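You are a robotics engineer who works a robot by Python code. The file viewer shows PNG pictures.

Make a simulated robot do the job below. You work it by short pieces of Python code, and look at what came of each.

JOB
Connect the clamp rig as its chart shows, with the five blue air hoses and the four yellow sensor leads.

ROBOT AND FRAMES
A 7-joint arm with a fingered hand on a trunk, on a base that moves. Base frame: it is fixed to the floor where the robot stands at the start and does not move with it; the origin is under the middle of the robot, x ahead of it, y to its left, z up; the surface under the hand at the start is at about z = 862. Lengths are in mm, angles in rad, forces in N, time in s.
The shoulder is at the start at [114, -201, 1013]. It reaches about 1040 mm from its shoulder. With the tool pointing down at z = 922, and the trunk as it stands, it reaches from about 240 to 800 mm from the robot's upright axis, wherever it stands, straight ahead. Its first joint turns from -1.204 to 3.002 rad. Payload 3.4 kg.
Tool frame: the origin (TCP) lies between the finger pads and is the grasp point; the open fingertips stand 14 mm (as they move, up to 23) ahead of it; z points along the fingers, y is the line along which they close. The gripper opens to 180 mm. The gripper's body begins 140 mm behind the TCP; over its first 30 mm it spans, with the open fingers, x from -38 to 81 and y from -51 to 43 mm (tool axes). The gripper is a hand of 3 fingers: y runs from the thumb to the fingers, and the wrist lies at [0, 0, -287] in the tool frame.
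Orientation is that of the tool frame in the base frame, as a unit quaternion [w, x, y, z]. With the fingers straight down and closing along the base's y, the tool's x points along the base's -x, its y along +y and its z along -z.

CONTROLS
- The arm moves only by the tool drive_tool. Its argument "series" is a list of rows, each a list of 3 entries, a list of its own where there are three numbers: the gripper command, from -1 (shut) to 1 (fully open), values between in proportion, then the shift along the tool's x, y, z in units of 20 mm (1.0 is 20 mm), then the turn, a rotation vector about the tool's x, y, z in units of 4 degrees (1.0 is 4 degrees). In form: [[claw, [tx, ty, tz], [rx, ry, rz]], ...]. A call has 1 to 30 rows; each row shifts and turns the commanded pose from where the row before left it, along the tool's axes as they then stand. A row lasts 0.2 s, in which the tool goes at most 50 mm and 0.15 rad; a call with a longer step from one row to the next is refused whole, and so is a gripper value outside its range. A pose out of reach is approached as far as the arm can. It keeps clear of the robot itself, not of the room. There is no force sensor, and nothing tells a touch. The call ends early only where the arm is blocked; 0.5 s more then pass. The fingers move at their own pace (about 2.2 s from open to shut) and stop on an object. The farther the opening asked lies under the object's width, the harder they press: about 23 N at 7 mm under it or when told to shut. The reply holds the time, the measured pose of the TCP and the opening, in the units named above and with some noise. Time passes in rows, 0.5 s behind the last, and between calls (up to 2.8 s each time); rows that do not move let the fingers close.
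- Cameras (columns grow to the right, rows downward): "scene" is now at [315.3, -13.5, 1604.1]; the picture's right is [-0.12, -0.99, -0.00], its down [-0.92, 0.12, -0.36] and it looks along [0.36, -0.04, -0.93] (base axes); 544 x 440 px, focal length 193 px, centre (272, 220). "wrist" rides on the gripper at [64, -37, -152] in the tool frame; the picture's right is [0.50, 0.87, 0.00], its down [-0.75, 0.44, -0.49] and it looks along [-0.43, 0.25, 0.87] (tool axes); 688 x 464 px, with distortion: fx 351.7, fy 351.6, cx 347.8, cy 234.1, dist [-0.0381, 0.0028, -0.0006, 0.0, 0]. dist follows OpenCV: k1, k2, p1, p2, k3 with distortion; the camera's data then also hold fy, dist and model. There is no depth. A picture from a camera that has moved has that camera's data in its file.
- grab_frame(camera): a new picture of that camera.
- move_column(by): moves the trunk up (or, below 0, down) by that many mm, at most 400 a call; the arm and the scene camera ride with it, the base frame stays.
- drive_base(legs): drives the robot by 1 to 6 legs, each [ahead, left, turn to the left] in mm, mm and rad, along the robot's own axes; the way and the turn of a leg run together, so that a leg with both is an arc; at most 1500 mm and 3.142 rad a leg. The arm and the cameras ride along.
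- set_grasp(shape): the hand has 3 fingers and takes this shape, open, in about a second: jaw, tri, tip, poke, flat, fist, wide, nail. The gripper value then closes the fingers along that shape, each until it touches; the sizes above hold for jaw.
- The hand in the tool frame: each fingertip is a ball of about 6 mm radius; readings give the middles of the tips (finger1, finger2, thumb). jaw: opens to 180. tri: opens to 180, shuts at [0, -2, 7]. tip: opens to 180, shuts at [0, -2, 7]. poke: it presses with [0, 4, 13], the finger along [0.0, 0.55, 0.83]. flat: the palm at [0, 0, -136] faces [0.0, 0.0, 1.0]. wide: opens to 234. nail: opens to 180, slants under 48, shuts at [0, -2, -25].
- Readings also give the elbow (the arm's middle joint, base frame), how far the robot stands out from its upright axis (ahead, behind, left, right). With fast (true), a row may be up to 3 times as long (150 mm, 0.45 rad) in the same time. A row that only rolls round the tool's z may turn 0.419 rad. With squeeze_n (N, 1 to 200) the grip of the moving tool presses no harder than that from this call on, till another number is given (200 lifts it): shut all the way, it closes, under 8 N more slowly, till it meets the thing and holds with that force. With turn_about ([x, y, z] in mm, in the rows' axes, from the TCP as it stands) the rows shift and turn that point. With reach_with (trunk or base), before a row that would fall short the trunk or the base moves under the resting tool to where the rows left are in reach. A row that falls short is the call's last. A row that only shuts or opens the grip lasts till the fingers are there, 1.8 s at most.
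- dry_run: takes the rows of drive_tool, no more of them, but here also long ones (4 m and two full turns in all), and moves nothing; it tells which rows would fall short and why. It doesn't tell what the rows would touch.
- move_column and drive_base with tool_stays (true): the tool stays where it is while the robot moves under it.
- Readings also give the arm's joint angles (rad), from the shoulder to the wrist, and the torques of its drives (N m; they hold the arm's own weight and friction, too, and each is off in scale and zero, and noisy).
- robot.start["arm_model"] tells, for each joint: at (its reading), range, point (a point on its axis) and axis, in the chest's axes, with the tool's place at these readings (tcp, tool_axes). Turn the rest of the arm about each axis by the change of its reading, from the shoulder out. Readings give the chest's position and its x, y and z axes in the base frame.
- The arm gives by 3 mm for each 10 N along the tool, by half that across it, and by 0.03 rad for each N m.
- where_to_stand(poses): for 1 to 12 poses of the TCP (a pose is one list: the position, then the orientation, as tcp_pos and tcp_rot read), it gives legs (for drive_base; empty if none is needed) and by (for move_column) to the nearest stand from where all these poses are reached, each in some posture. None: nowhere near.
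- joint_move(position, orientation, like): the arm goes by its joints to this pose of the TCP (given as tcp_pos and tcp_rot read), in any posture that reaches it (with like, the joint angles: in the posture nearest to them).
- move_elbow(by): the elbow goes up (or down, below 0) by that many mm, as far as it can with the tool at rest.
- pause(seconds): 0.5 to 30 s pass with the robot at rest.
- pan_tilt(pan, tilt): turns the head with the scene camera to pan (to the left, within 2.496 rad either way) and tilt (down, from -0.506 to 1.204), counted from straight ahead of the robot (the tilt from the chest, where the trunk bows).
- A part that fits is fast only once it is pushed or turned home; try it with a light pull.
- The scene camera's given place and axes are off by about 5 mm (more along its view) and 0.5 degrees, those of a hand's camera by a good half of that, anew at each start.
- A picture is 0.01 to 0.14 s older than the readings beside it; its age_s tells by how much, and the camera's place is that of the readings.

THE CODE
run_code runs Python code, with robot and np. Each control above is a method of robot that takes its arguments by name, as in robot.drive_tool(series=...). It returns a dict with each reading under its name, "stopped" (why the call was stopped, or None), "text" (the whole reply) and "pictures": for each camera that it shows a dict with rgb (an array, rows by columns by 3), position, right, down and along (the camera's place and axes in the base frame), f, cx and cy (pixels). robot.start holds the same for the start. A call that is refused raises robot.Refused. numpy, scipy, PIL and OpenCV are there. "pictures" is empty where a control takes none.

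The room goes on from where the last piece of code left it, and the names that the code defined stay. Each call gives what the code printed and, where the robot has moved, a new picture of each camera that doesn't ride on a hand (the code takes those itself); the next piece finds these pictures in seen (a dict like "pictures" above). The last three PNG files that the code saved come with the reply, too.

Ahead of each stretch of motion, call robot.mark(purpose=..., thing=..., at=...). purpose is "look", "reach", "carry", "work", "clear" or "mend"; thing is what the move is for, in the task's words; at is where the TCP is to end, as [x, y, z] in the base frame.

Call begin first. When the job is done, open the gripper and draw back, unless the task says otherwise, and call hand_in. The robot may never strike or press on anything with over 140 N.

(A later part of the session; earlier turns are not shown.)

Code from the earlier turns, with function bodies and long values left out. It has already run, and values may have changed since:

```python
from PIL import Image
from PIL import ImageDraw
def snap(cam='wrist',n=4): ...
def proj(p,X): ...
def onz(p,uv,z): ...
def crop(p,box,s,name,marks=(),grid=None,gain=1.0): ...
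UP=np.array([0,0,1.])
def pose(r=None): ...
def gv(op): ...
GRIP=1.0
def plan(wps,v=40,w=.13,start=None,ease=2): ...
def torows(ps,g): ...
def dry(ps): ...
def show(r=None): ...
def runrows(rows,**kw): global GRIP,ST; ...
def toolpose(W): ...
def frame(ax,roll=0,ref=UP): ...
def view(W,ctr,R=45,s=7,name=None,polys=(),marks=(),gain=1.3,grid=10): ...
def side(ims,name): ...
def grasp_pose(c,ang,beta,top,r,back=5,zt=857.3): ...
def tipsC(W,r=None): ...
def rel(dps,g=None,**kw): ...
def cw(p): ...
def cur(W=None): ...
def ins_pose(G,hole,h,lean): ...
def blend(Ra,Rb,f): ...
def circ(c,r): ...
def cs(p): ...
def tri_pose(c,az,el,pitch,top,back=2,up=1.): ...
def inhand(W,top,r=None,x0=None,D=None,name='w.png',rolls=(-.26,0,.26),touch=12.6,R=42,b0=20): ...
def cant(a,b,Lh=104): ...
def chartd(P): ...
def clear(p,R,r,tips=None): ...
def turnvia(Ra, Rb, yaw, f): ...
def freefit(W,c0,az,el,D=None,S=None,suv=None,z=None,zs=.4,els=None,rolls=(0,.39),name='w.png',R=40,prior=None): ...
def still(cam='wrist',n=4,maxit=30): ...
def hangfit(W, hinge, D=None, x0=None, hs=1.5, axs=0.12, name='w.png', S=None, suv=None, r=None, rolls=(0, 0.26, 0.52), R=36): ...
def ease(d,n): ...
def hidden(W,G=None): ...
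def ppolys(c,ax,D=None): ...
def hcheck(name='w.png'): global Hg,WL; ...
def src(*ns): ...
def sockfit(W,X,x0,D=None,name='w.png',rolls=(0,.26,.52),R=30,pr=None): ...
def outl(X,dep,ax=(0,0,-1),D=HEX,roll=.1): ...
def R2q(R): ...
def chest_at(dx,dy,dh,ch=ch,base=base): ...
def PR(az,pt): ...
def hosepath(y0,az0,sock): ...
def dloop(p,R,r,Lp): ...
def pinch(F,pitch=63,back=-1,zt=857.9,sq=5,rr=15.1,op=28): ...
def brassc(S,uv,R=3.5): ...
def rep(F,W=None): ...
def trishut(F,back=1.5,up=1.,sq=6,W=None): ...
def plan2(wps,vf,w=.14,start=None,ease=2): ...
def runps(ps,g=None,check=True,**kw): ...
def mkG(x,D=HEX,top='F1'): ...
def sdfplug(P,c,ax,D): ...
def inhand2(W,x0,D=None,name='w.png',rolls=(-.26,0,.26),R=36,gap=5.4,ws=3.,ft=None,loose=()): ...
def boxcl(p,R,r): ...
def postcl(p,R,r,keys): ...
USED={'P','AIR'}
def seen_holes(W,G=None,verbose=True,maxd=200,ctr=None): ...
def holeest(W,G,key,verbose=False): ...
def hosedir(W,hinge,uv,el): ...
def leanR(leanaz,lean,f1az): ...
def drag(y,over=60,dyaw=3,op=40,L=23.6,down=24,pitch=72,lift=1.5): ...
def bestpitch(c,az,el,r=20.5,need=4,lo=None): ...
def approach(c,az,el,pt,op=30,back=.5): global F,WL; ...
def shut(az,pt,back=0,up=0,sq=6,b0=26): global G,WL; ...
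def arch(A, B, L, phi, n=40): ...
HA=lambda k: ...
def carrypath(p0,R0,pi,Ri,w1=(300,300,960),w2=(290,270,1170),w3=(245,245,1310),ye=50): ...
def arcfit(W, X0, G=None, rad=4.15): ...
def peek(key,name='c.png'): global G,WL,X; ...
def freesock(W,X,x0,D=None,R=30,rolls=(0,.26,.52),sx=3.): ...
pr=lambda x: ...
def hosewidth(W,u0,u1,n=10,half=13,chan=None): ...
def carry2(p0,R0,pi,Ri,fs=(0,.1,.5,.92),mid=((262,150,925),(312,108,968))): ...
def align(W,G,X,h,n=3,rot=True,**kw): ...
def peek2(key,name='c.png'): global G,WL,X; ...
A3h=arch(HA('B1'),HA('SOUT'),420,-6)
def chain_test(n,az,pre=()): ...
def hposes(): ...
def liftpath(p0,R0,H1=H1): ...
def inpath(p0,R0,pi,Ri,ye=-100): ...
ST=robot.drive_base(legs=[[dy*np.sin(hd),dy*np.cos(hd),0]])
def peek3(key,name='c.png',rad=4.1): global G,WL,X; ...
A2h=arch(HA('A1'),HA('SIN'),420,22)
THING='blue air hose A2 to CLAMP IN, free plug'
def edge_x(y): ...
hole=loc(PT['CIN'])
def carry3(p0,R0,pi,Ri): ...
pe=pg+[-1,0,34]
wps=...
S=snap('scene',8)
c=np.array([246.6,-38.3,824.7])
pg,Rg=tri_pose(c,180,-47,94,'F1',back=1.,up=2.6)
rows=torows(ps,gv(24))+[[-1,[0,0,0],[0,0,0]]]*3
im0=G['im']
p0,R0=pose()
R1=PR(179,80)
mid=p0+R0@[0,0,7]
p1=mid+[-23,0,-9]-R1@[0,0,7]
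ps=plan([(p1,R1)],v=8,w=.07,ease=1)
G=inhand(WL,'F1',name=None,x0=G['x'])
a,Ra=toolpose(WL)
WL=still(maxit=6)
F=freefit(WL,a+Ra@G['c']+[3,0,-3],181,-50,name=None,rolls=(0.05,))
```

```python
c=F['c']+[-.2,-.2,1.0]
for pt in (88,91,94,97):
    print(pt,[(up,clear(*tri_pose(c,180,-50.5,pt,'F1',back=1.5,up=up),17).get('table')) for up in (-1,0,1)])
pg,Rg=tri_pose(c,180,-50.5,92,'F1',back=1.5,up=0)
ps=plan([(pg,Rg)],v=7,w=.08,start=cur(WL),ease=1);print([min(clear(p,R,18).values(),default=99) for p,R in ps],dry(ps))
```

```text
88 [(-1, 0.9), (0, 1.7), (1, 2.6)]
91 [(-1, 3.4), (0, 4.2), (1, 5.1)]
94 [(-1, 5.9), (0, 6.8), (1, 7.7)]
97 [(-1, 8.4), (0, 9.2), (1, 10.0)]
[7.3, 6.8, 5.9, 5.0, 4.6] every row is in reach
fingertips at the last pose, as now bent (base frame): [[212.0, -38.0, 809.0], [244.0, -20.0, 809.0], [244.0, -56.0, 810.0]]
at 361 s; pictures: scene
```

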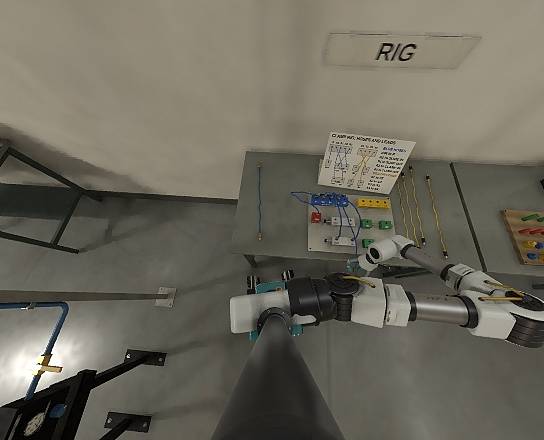

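```python
pg,Rg=tri_pose(c,180,-50.5,91,'F1',back=1.5,up=-.3)
ps=plan([(pg,Rg)],v=7,w=.08,start=cur(WL),ease=1);rows=torows(ps,gv(25));runrows(rows);show()
WL=snap('wrist',3);F=freefit(WL,c,F['az'],F['el'],name=None,rolls=(0.05,));print(F['c'],F['az'],F['el']);rep(F);im0=F['im']
off=F['c']-tipsC(WL).mean(0);u,v=frame(F['ax'],0,UP);print('along',off@F['ax'],'up',off@u,'side',off@v)
if abs(off@u)<1.8 and abs(off@v)<2.5 and -1<off@F['ax']<4.5:
    runrows([[-1,[0,0,0],[0,0,0]]]*3,squeeze_n=6);show();WL=snap('wrist',3);G=inhand(WL,'F1',name=None,x0=[3,0,0,30,0,0.06,0,0]);side([im0,G['im']],'a.png')
else: im0.save('a.png')
```

```text
t 362.2 tcp [232.8, -37.7, 818.9] open 24.6 tips [[17.5, 10.2, 7.3], [-15.9, 10.1, 7.6], [-0.4, -18.7, 6.7]] 
  q [0.815, 2.089, -1.663, 2.293, -1.866, 0.728, 1.48] tq [-0.71, 13.53, 5.11, 0.84, 0.48, 0.2, -0.18] elbow [29.3, -159.0, 1375.7] stop None
  fit [233.57, -37.22, 808.72, 180.93, -52.2, 0.09, -0.2, 0.16] 0.0258
[233.57 -37.22 808.72] 180.93052747092463 -52.198857410963555
along [11.3 -6.8 -7.7] dist [15.8 18.5 17.2] centre off [-0.22 -0.74 -1.18]
along 1.0704076496782693 up -0.5395721344065666 side -0.7332664616849917
t 363.4 tcp [232.6, -37.9, 818.9] open 14.2 tips [[9.4, 6.1, 7.8], [-9.8, 7.4, 7.5], [0.0, -12.1, 6.6]] 
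  q [0.815, 2.089, -1.663, 2.293, -1.866, 0.728, 1.478] tq [-1.35, 12.81, 5.09, 0.83, 0.54, 0.3, -0.12] elbow [29.3, -159.0, 1375.7] stop None
  fit [0.97, -1.75, -0.28, 26.69, -0.0, 0.2, -0.31, 0.11] 0.0454 [11.42 11.44 11.22] tip [ 8.17  4.94 29.95]
centre [-0.97 -0.34  8.96] axis [0.39 0.22 0.89] tip [ 8.17  4.94 29.95]
at 364 s; pictures: scene, a.png
```

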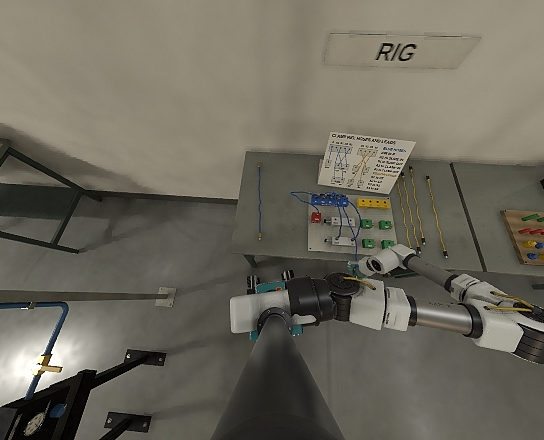

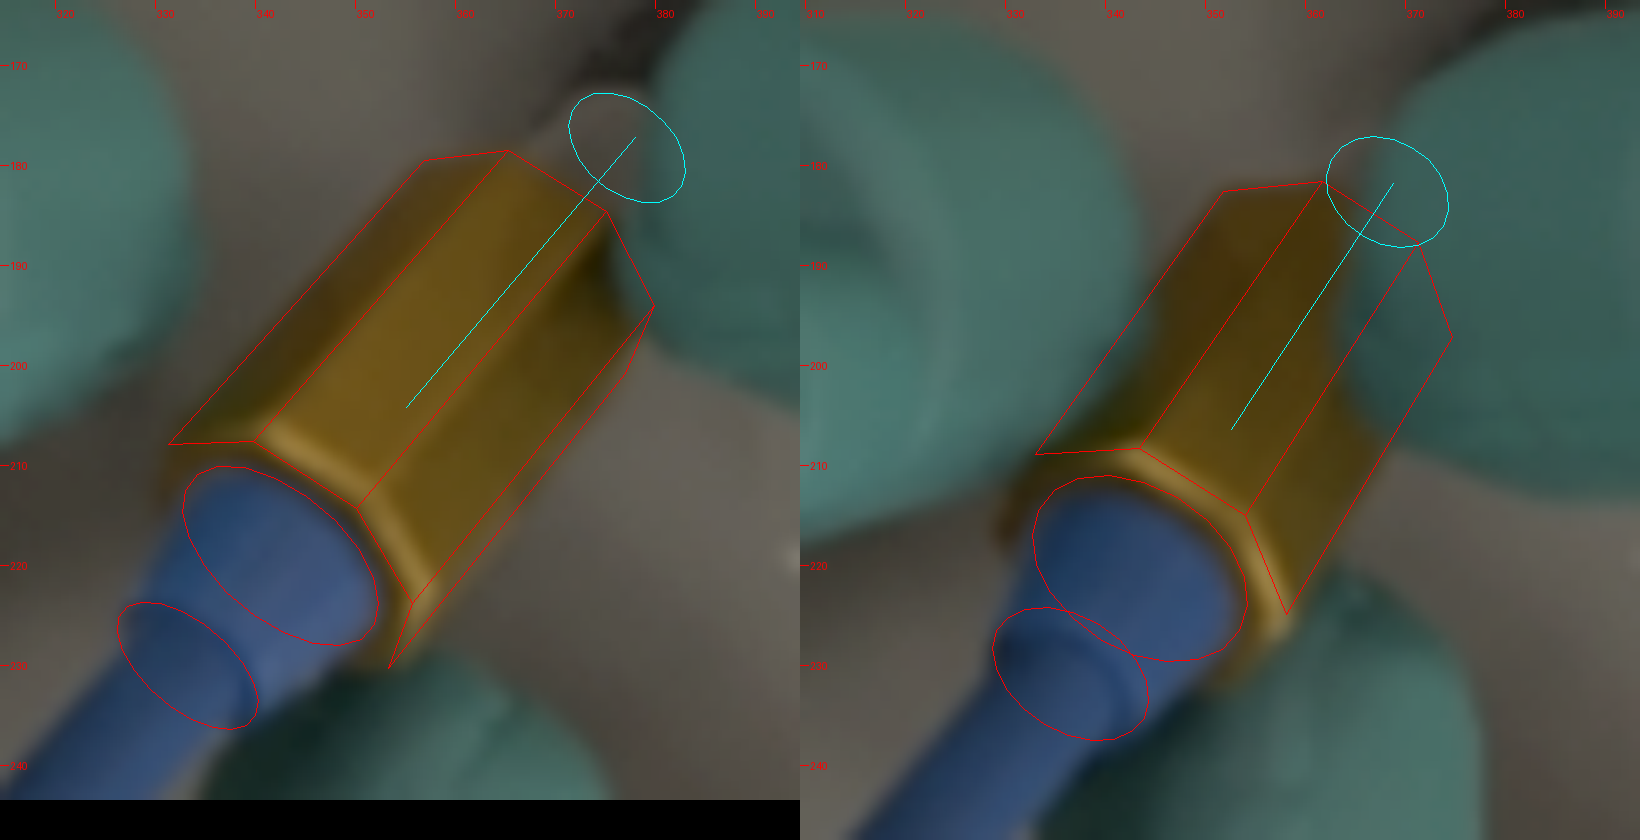

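```python
G2=mkG([1.5,-1.8,0,23,0,0,0,0]);p0,R0=cur(WL)
def carry3(p0,R0,pi,Ri):
    wps=[(p0+[0,-2,35],R0),((248,-65,935),blend(R0,Ri,.1)),((325,-125,1030),blend(R0,Ri,.38)),((430,-132,1050),blend(R0,Ri,.72)),(pi+[-6,-44,46],blend(R0,Ri,.95)),(pi,Ri)]
    return plan2(wps,lambda p,f:min(np.interp(np.linalg.norm(p-p0),[0,60],[14,32]),np.interp(np.linalg.norm(p-pi),[0,90],[12,32])),w=.125,start=(p0,R0))
lean=282;pi,Ri=ins_pose(G2,hole,20,lean);ps=carry3(p0,R0,pi,Ri);print(dry(ps+[ins_pose(G2,hole,-26,lean)]),[min(clear(p,R,13).values(),default=99) for p,R in ps])
robot.mark(purpose='carry',thing=THING,at=pi.tolist())
rows=torows(ps,-1);runrows(rows[:3],squeeze_n=10);show()
if ST['opening']>8:
    runrows(rows[3:]);show()
WL=snap('wrist',3);S=snap('scene',2);G=inhand(WL,'F1',name=None,x0=[1.5,-1.8,0,24,0,0.2,0,0]);a,Ra=toolpose(WL);print(a+Ra@G['tip']-hole,Ra@G['ax'])
X=holeest(WL,G,'CIN',True);print(None if X is None else X-hole)
side([G['im'],view(cw(WL),(340,215),140,3,None,gain=1.4,polys=[(circ(hole,4.1),'yellow')])],'a.png');view(cs(S),(345,215),45,10,'b.png',gain=1.4)
```

```text
every row is in reach
fingertips at the last pose, as now bent (base frame): [[486.0, -40.0, 891.0], [472.0, -26.0, 898.0], [494.0, -21.0, 898.0]] [5.5, 6.5, 9.7, 16.4, 99, 99, 99, 99, 99, 99, 99, 99, 99, 99, 99, 99, 99, 99, 99, 99, 99, 99, 99, 99]
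t 367.6 tcp [235.6, -40.7, 853.1] open 15.1 tips [[9.3, 5.2, 5.6], [-9.9, 5.4, 7.6], [0.1, -13.9, 6.1]] 
  q [0.817, 2.187, -1.593, 2.327, -1.74, 0.768, 1.347] tq [-2.11, 13.54, 5.69, 0.41, 0.61, 0.18, -0.17] elbow [5.9, -143.6, 1400.4] stop None
t 372.7 tcp [484.1, -31.5, 948.3] open 15.0 tips [[9.5, 3.8, 6.4], [-9.5, 4.5, 6.6], [0.1, -13.9, 6.1]] 
  q [0.939, 1.658, -1.157, 1.592, -1.129, 1.407, -0.764] tq [9.84, 14.58, 10.15, -0.8, 1.11, 0.33, -0.16] elbow [156.7, -179.5, 1280.3] stop None
  fit [1.65, -0.53, 0.35, 16.76, -4.03, 0.19, -0.06, -0.07] 0.0521 [11.09 10.76 12.04] tip [ 6.56  0.26 30.56]
centre [-0.11 -1.69  8.12] axis [0.28 0.08 0.96] tip [ 6.56  0.26 30.56]
[ 3.02  3.12 20.54] [ 0.05  0.12 -0.99]
    COUT [ 1.51 -0.56] 4.42 36 91 ok
  holes {'COUT': [1.5, -0.6]}
[ 1.51 -0.56  0.  ]
at 373 s; pictures: scene, a.png, b.png
```

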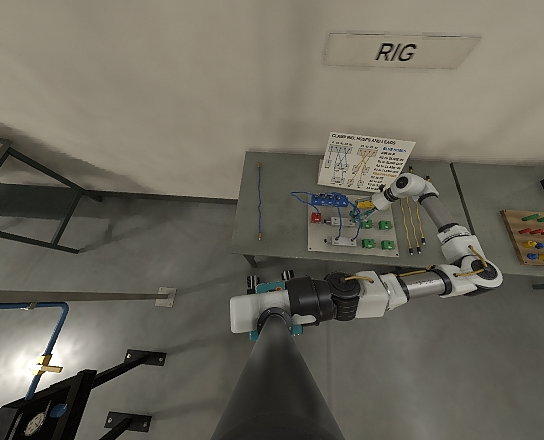

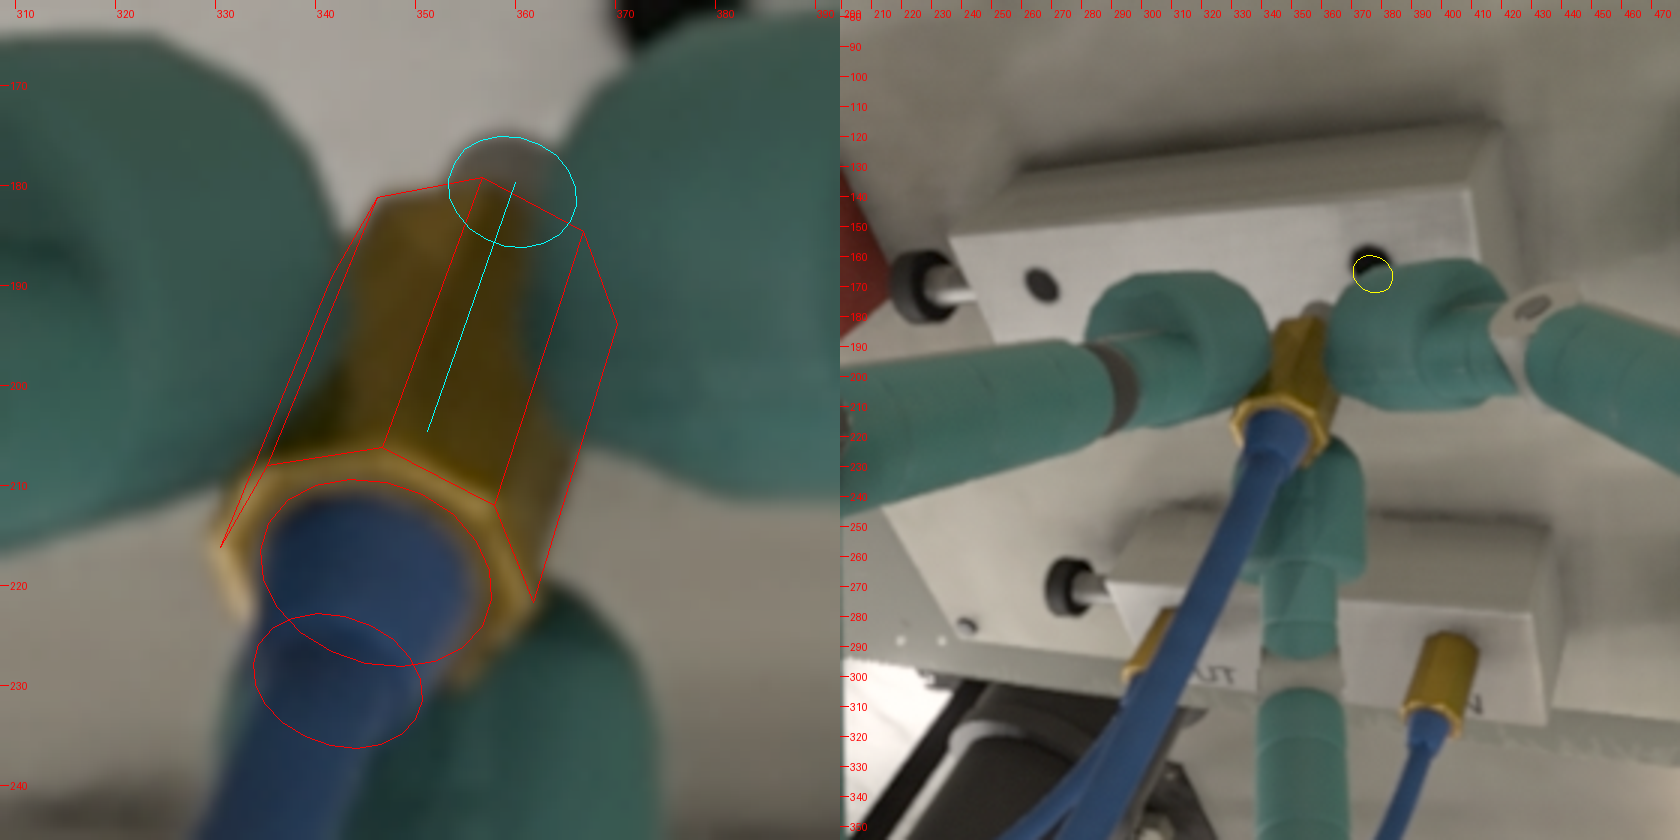

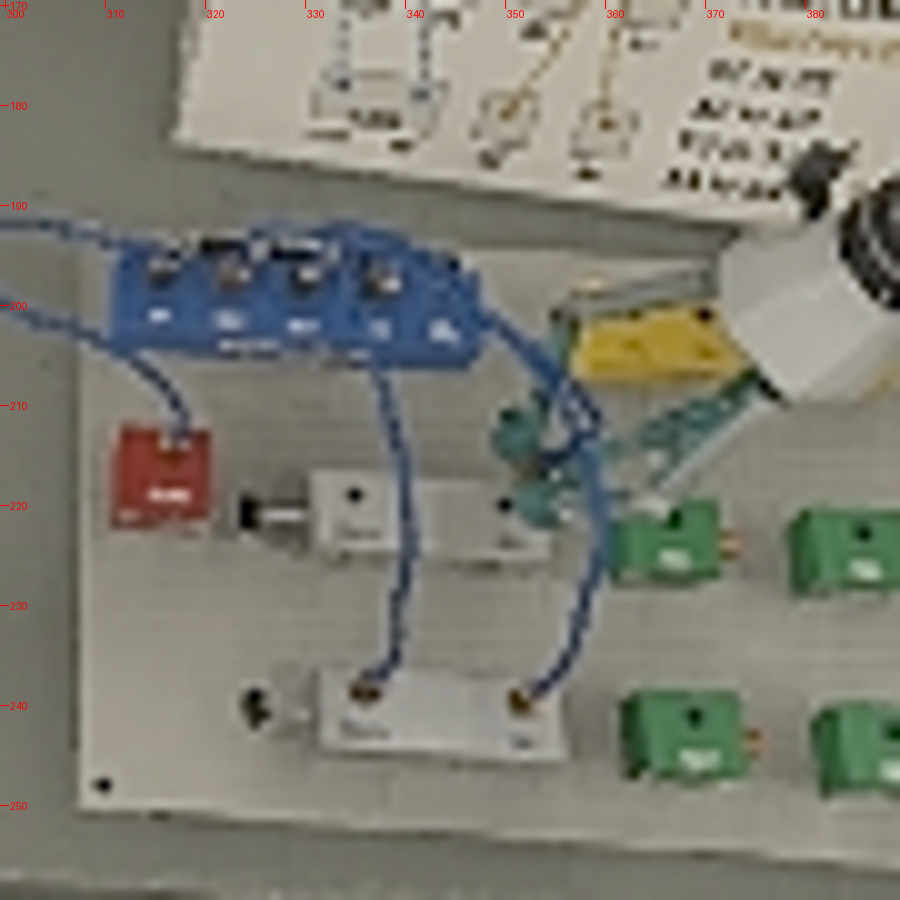

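```python
r_=arcfit(WL,X,G,4.2);print(r_ and (r_[0]-hole,r_[1]))
Wh,Xh,Gh=WL,(r_[0] if r_ and np.linalg.norm(r_[0]-X)<1.5 else X),G
robot.mark(purpose='work',thing=THING,at=ins_pose(G,hole,-12,lean)[0].tolist())
align(WL,G,Xh,3,n=4,squeeze_n=15);Rh=ST;e=peek3('CIN');print(e)
```

```text
(array([ 2.19, -0.16,  0.  ]), 18)
t 373.9 tcp [484.3, -32.2, 931.8] open 14.8 tips [[10.1, 4.2, 6.1], [-9.4, 3.9, 5.9], [0.9, -13.1, 7.0]] 
  q [0.942, 1.599, -1.124, 1.611, -1.279, 1.463, -0.639] tq [10.79, 13.54, 10.25, -0.62, 0.94, 0.35, -0.1] elbow [174.6, -177.6, 1262.6] stop None
  fit [1.71, -0.78, -0.34, 19.03, -8.16, 0.21, -0.07, -0.05] 0.0844 [11.5  10.77 10.77] tip [ 8.91 -1.39 30.11]
centre [ 0.68 -2.3   8.13] axis [0.35 0.04 0.94] tip [ 8.91 -1.39 30.11]
track [ 1.69 -0.16] holes None foot [ 4.24 -2.56] 
height 2.8 3.6 axis [ 0.08 -0.02 -1.  ] F [0. 0. 0.]
[ 2.55 -2.4   0.  ]
at 374 s; pictures: scene, c.png
```

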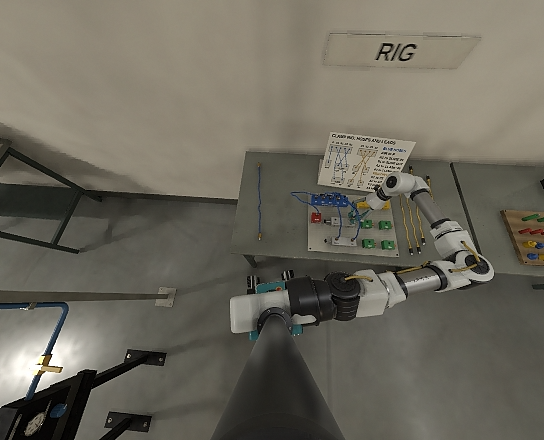

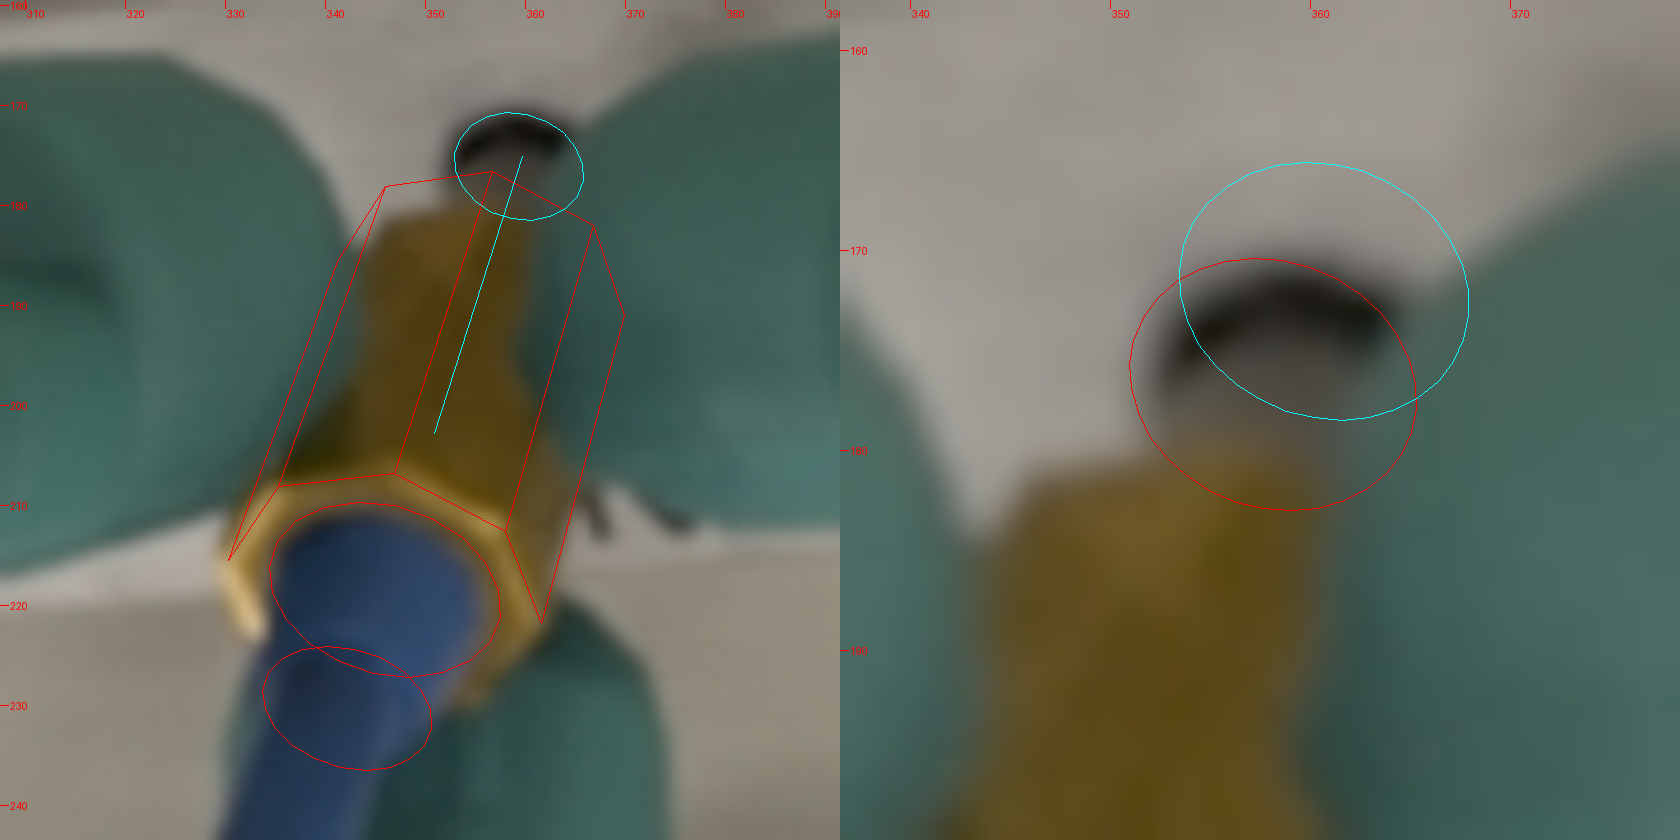

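```python
G=Gh;a,Ra=toolpose(WL);tip=a+Ra@G['tip'];X=hole+[1.6,-.7,0];print(tip-X,Ra@G['ax'])
view(cw(WL),hole,21,20,'a.png',polys=[(circ(X,4.2),'red'),(circ(tip,3.6),'cyan')],gain=1.5)
d=(X-tip)[:2];Wh,Xh=WL,X
if np.linalg.norm(d)<1.6:
    rel([[d[0],d[1],-1.5],[0,0,-3.5],[0,0,-4],[0,0,-2]]);e=peek2('CIN')
```

```text
[-0.39 -1.07  2.91] [ 0.  0. -1.]
t 375.1 tcp [484.3, -30.9, 923.3] open 16.3 tips [[9.5, 4.9, 5.9], [-10.1, 3.1, 6.0], [0.0, -13.0, 6.0]] 
  q [0.93, 1.59, -1.131, 1.604, -1.281, 1.443, -0.644] tq [9.21, 13.11, 8.88, -0.54, 0.5, -0.58, -0.21] elbow [176.4, -180.6, 1262.9] stop None
  fit [-0.09, -0.4, -0.41, 15.56, -0.78, 0.26, -0.14, 0.07] 0.067 [11.74 10.98 10.71] tip [ 5.26  0.65 28.61]
centre [-0.35 -2.23  5.98] axis [0.24 0.12 0.96] tip [ 5.26  0.65 28.61]
tip-hole [-0.65 -0.1  -4.03] depth by tcp -2.6 axis [-0.06  0.01 -1.  ] F [-2.18 -0.81  5.29]
at 375 s; pictures: scene, a.png, c.png
```

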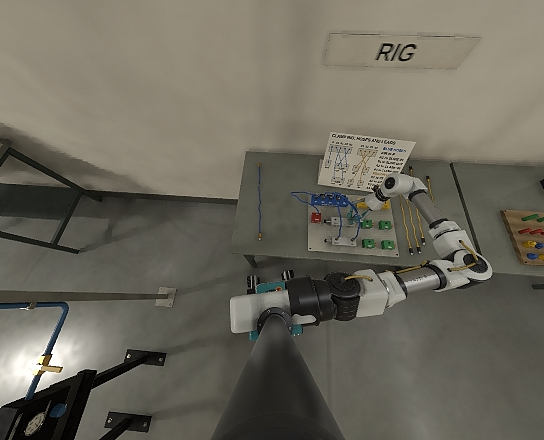

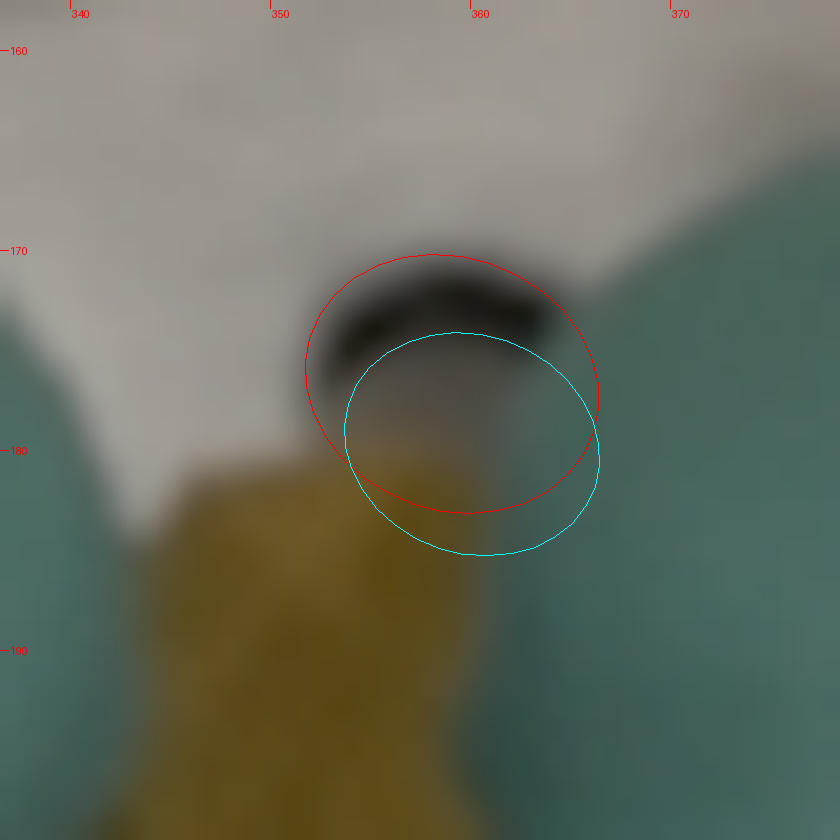

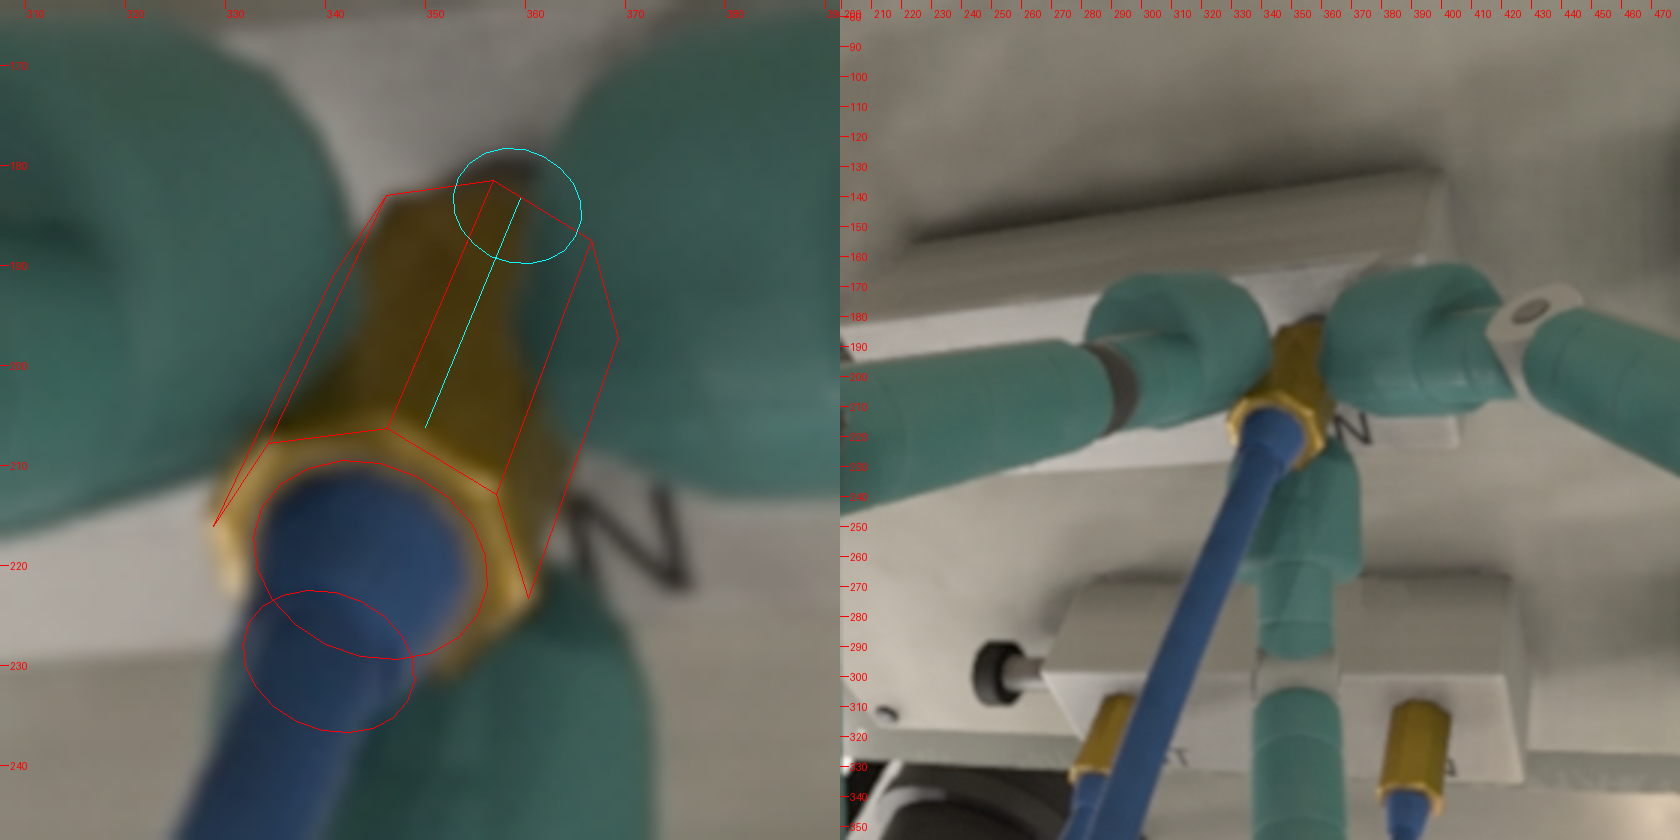

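```python
rel([[0,0,0]]+ease([-.5,0,-15.5],4),squeeze_n=20);e=peek2('CIN');W1=WL;print(tipsC(WL).round(1))
```

```text
t 376.7 tcp [484.8, -30.6, 912.4] open 17.6 tips [[7.0, 6.3, 4.9], [-10.1, 6.3, 6.6], [0.7, -12.4, 4.5]] 
  q [0.915, 1.585, -1.141, 1.593, -1.281, 1.417, -0.658] tq [5.61, 10.07, 5.27, -1.4, -0.99, -0.82, -0.08] elbow [175.5, -177.7, 1259.3] stop None
  fit [-0.31, -1.42, -0.22, 16.01, -3.41, 0.24, -0.09, 0.06] 0.0662 [11.18 10.91 11.82] tip [ 4.36  1.17 27.95]
centre [-1.94 -0.85  5.41] axis [0.27 0.09 0.96] tip [ 4.36  1.17 27.95]
tip-hole [  0.91   0.53 -13.71] depth by tcp -12.7 axis [-0.01  0.01 -1.  ] F [-2.33 -0.95 16.23]
[[484.6 -39.5 904.1]
 [473.4 -26.9 907.3]
 [494.8 -23.  908. ]]
at 377 s; pictures: scene, c.png
```

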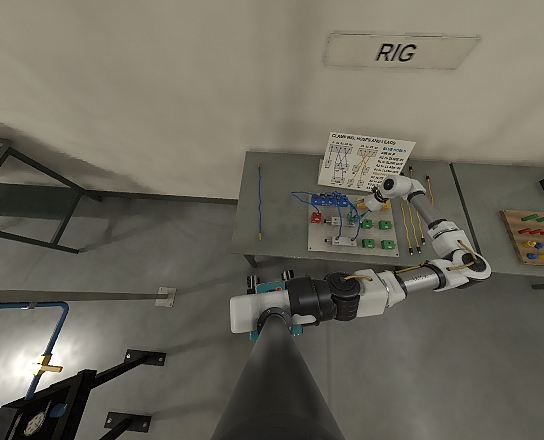

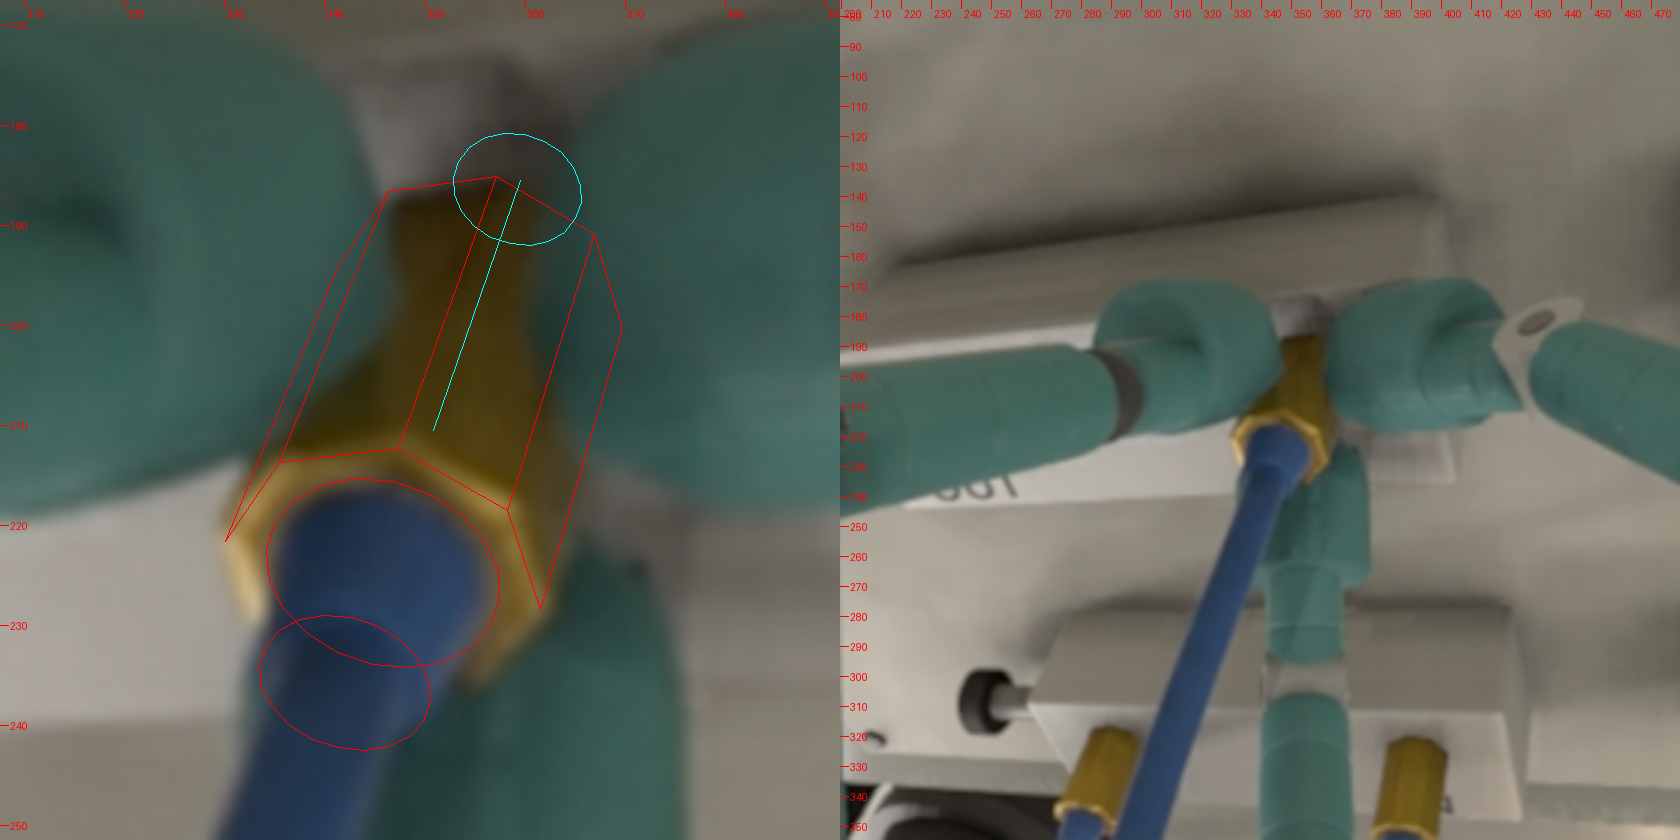

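```python
rel(ease([0,0,12],3));e=peek2('CIN')
```

```text
t 377.6 tcp [484.8, -31.7, 913.6] open 16.4 tips [[7.5, 5.3, 5.0], [-9.8, 4.7, 5.9], [0.0, -12.5, 6.2]] 
  q [0.916, 1.588, -1.136, 1.602, -1.285, 1.426, -0.648] tq [13.23, 15.51, 12.45, -0.86, 1.41, 0.11, -0.07] elbow [179.0, -178.5, 1260.3] stop None
  fit [0.18, -0.46, 0.1, 16.72, -3.55, 0.21, -0.11, 0.1] 0.0799 [10.53 10.15 11.58] tip [ 5.43  1.15 28.47]
centre [-1.14 -0.96  6.01] axis [0.28 0.09 0.96] tip [ 5.43  1.15 28.47]
tip-hole [  0.57   1.45 -12.88] depth by tcp -12.3 axis [-0.01 -0.   -1.  ] F [-1.33  1.29 -5.64]
at 378 s; pictures: scene, c.png
```

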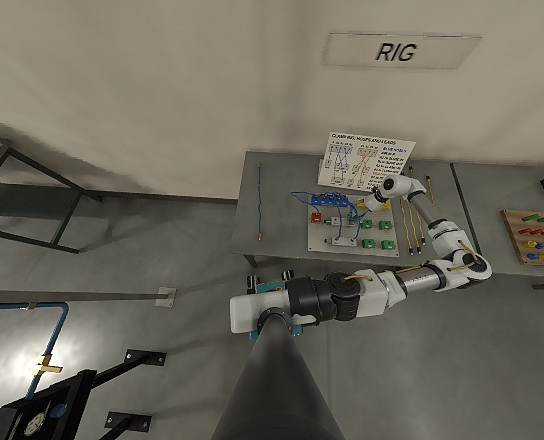

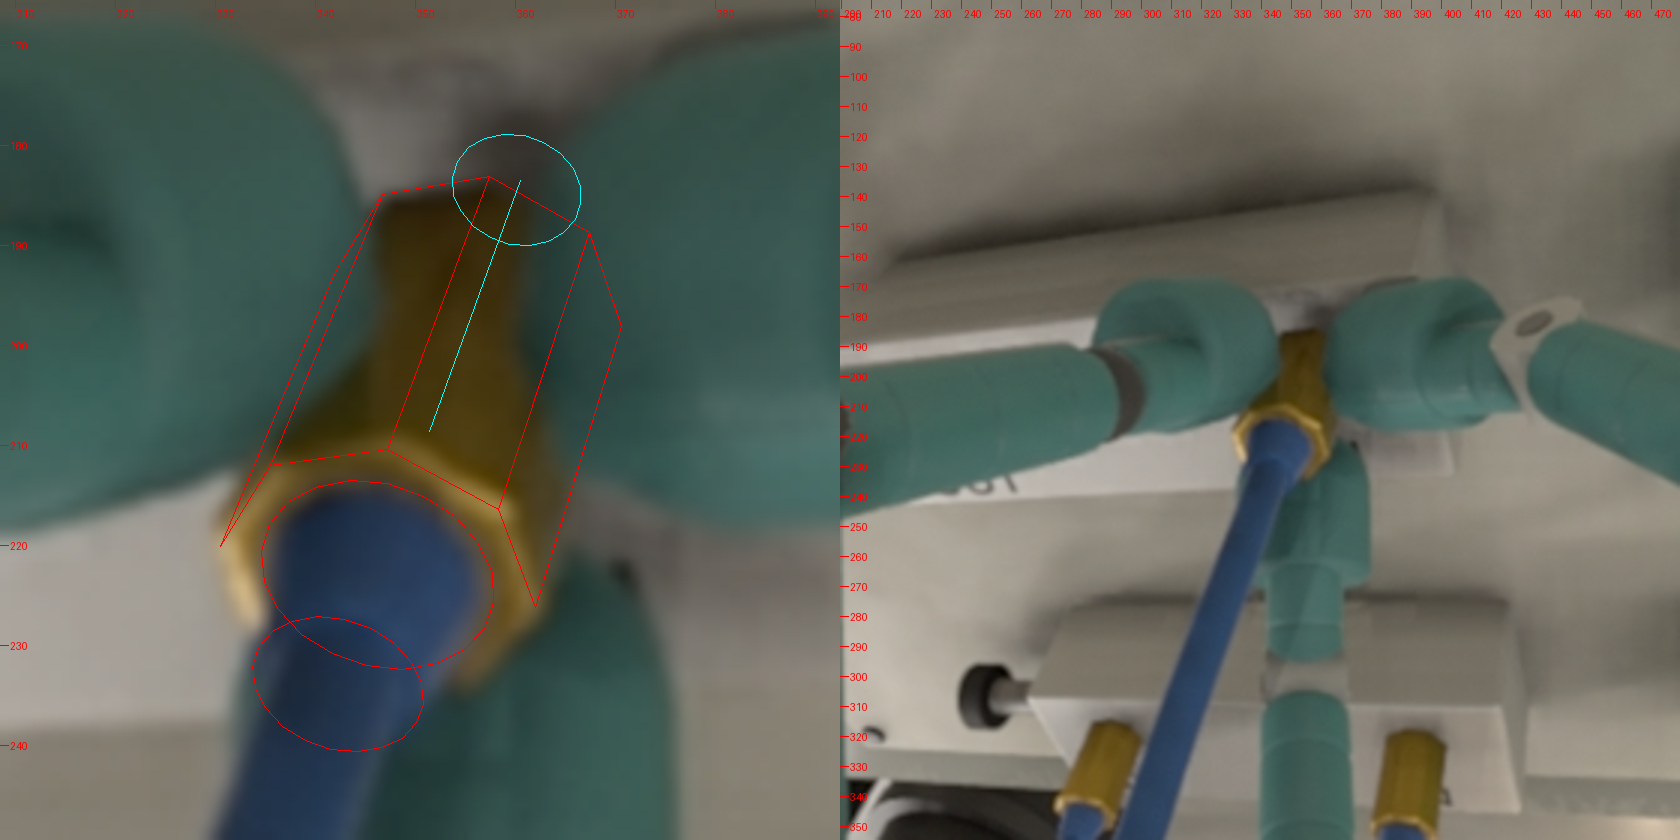

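```python
USED.add('CIN');A4h=arch(HA('A2'),HA('CIN'),420,0)
p0,R0=pose();pe,Re=np.array([300,10,1075.]),PR(200,82)
wps=[(p0+[1,-4,13],R0),(p0+[3,-22,42],R0),((462,-105,1010),PR(268,100)),((370,-100,1060),PR(238,92)),((305,-45,1075),PR(212,85)),(pe,Re)]
ps=plan2(wps,lambda p,f:np.interp(np.linalg.norm(p-p0),[0,100],[11,42]),start=(p0,R0))
t=dry(ps);print(len(ps),t);print([dloop(p,R,18,A2h) for p,R in ps]);print([dloop(p,R,18,A4h) for p,R in ps]);print([dloop(pe+[0,y,0],Re,18,A3h) for y in (0,50,100,150,220)],[dloop(pe+[0,y,0],Re,18,A2h) for y in (0,50)])
```

```text
17 every row is in reach
fingertips at the last pose, as now bent (base frame): [[290.0, 8.0, 1074.0], [301.0, 21.0, 1071.0], [308.0, 3.0, 1071.0]]
[4.0, 3.0, 1.0, 6.0, 15.0, 27.0, 41.0, 50.0, 57.0, 66.0, 75.0, 84.0, 93.0, 101.0, 108.0, 113.0, 116.0]
[4.0, 5.0, 7.0, 5.0, 12.0, 27.0, 42.0, 51.0, 63.0, 77.0, 92.0, 106.0, 119.0, 129.0, 138.0, 142.0, 145.0]
[113.0, 98.0, 93.0, 109.0, 155.0] [116.0, 131.0]
at 378 s; pictures: scene
```

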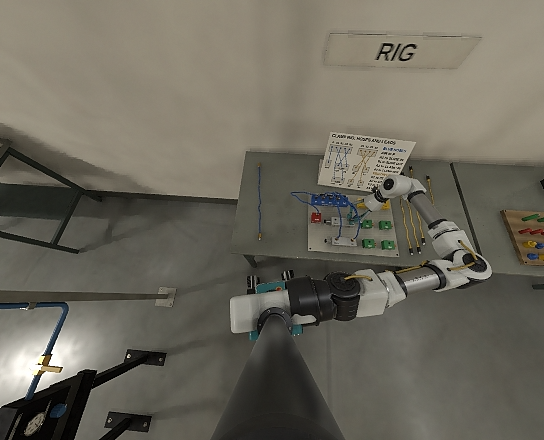

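```python
pe,Re=np.array([295,20,1025.]),PR(196,80)
wps=[(p0+[1,-5,13],R0),(p0+[3,-24,40],R0),((458,-102,995),PR(266,100)),((365,-100,1025),PR(236,92)),((302,-45,1028),PR(210,85)),(pe,Re)]
ps=plan2(wps,lambda p,f:np.interp(np.linalg.norm(p-p0),[0,100],[11,42]),start=(p0,R0));print([dloop(p,R,18,A2h) for p,R in ps],[dloop(pe+[0,y,0],Re,18,A3h) for y in (0,50,100,150,220)])
assert dry(ps).startswith('every')
robot.mark(purpose='clear',thing=THING,at=pe.tolist())
rows=[[gv(26),(R0.T@[0,0,-2.5]/20).tolist(),[0,0,0]],[gv(26),[0,0,0],[0,0,0]]]+torows(ps,[gv(26)]*5+[gv(30)]*40)
runrows(rows);show();S0=snap('scene',6);W0=snap('wrist',3)
THING='blue air hose B2 to CLAMP OUT, first plug';n5=onz(cs(S0),brassc(S0,proj(cs(S0),[421,462,858.2])),858.2);print(n5)
pg,Rg=grasp_pose(n5,181,63,'F1',15.1,back=-2,zt=857.3);robot.mark(purpose='reach',thing=THING,at=pg.tolist())
hd=ST['robot x, y, heading'][2];dy=220
ST=robot.drive_base(legs=[[dy*np.sin(hd)+3*np.cos(hd),dy*np.cos(hd),0]]);show();print(ST['robot x, y, heading'],ST['chest position'])
S=snap('scene',8);u=brassc(S,proj(cs(S),n5));n5=onz(cs(S),u,858.2);print(n5)
side([view(cs(S0),(345,215),45,9,None,gain=1.4,polys=[(A2h,'yellow'),(A3h,'red'),(A4h,'cyan')]),view(cs(S),np.array([500,20,1000.]),45,9,None,gain=1.4,polys=[(A2h,'yellow'),(A3h,'red'),(A4h,'cyan')])],'a.png')
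Image.fromarray(W0['rgb']).save('b.png')
```

```text
[4.0, 3.0, 2.0, 8.0, 18.0, 29.0, 38.0, 45.0, 51.0, 59.0, 66.0, 71.0, 76.0, 80.0, 83.0, 87.0, 90.0] [90.0, 76.0, 73.0, 95.0, 145.0]
t 381.7 tcp [294.3, 21.9, 1026.6] open 29.8 tips [[18.0, 9.7, 6.9], [-18.3, 10.9, 7.2], [0.3, -21.5, 6.3]] 
  q [0.768, 2.065, -0.836, 2.347, -1.299, 1.47, 1.265] tq [2.11, 12.48, 7.6, -2.72, 0.69, 0.28, -0.09] elbow [52.8, -157.0, 1398.3] stop None
[420.37 464.19 858.2 ]
t 384.0 tcp [297.1, 243.9, 1026.0] open 29.8 tips [[18.0, 9.7, 6.9], [-18.3, 10.9, 7.2], [0.3, -21.5, 6.3]] 
  q [0.766, 2.063, -0.834, 2.349, -1.3, 1.47, 1.267] tq [2.09, 12.93, 6.97, -2.8, 0.74, 0.42, -0.18] elbow [56.3, 68.9, 1395.3] stop None
[58.4, 622.2, 0.108] [69.9, 615.3, 1263.0]
[420.01 463.96 858.2 ]
at 384 s; pictures: scene, a.png, b.png
```

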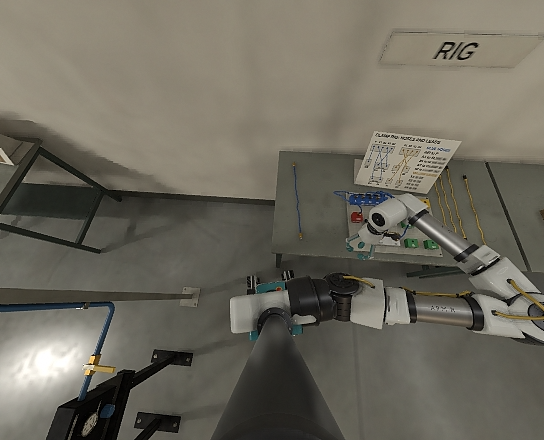

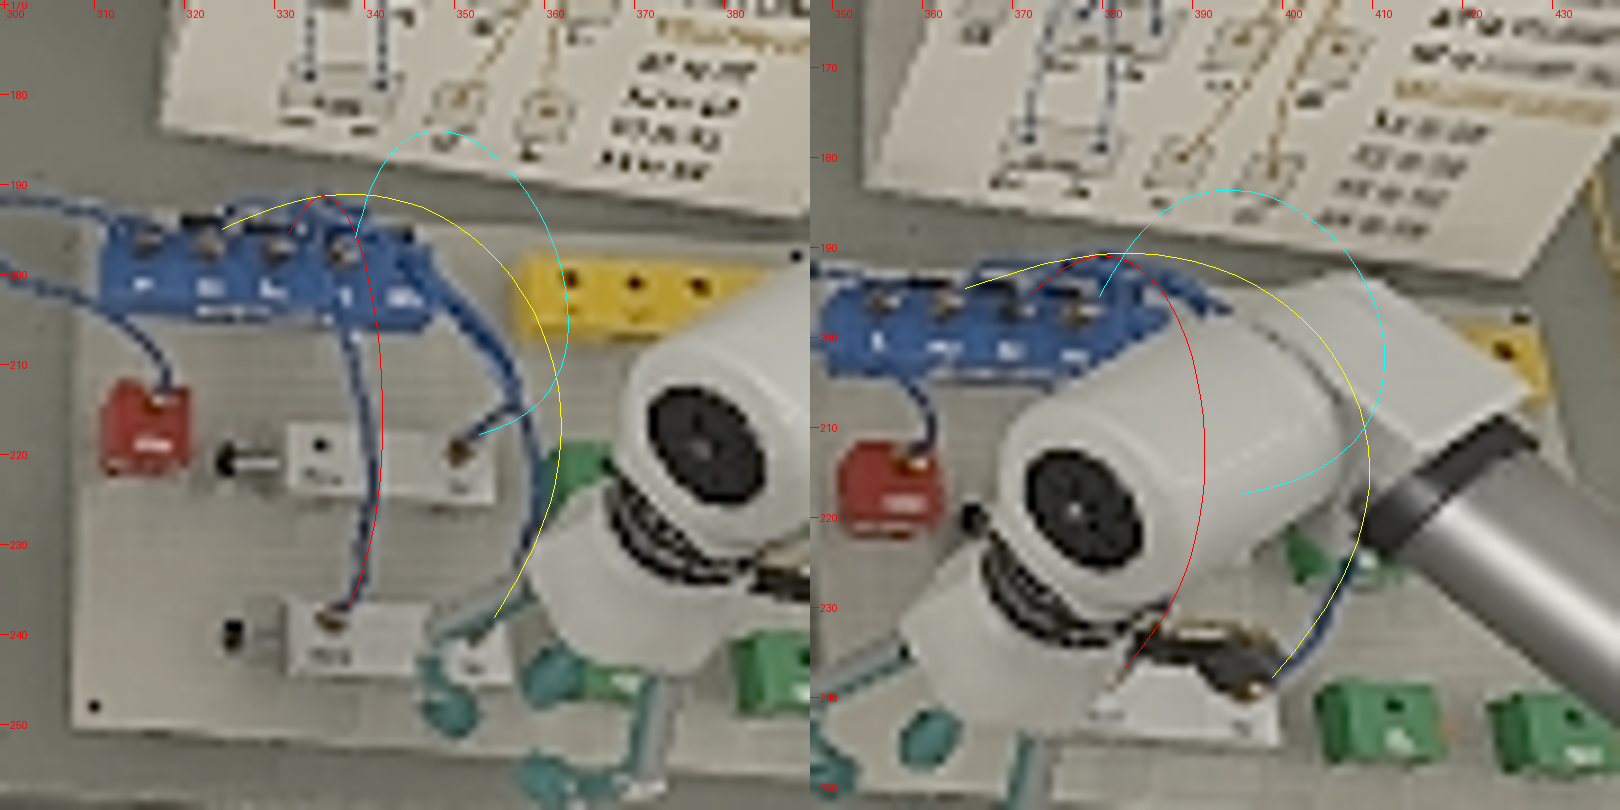

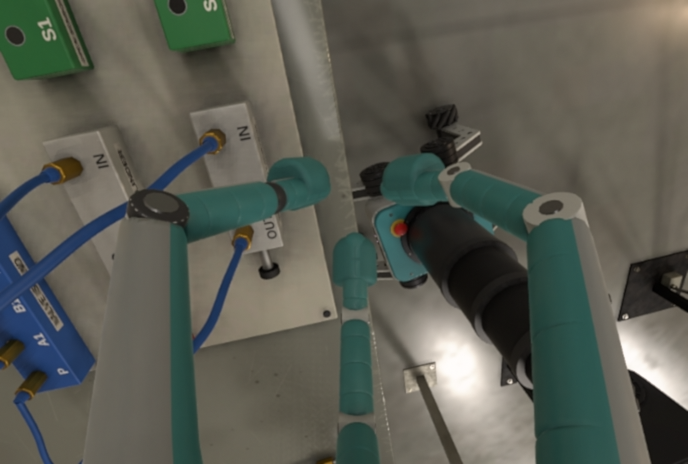

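```python
polys=[(arch(HA('A2'),HA('CIN'),420,ph),c_) for ph,c_ in ((-15,'cyan'),(-30,'yellow'),(-45,'red'))]
im1=view(cs(S0),(345,208),25,16,None,gain=1.6,polys=polys)
im2=crop(cw(W0),(0,100,260,464),2.2,None,gain=1.4);d=ImageDraw.Draw(im2)
for P,c_ in polys+[(A2h,'white'),(A3h,'white')]:
    P=P[((P-cw(W0)['position'])@cw(W0)['along'])>60];d.line([tuple(v) for v in (proj(cw(W0),P)+.5-[0,100])*2.2],fill=c_)
side([im1,im2],'a.png')
p0,R0=pose();pg,Rg=grasp_pose(n5,181,63,'F1',15.1,back=-2,zt=857.3);pe=pg+[0,0,30]
wps=[((362,380,975),PR(186,69)),(pe+[-5,-12,22],Rg),(pe,Rg)]
ps=plan2(wps,lambda p,f:np.interp(np.linalg.norm(p-pe),[0,100],[18,42]),start=(p0,R0))
ye=450;xe=edge_x(ye);L=[(pg,Rg),(np.array([xe-20,ye,pg[2]]),PR(180,63)),(np.array([xe-68,ye,pg[2]-24]),PR(180,72)),tri_pose([xe-50,ye,806],178,-48,79,'F1',back=0,up=0)]
print(len(ps),robot.dry_run(series=torows(ps+plan(L,start=ps[-1]),GRIP))['text'])
```

```text
11 every row is in reach
fingertips at the last pose, as now bent (base frame): [[241.0, 451.0, 810.0], [273.0, 468.0, 804.0], [271.0, 431.0, 804.0]]
at 384 s; pictures: scene, a.png
```

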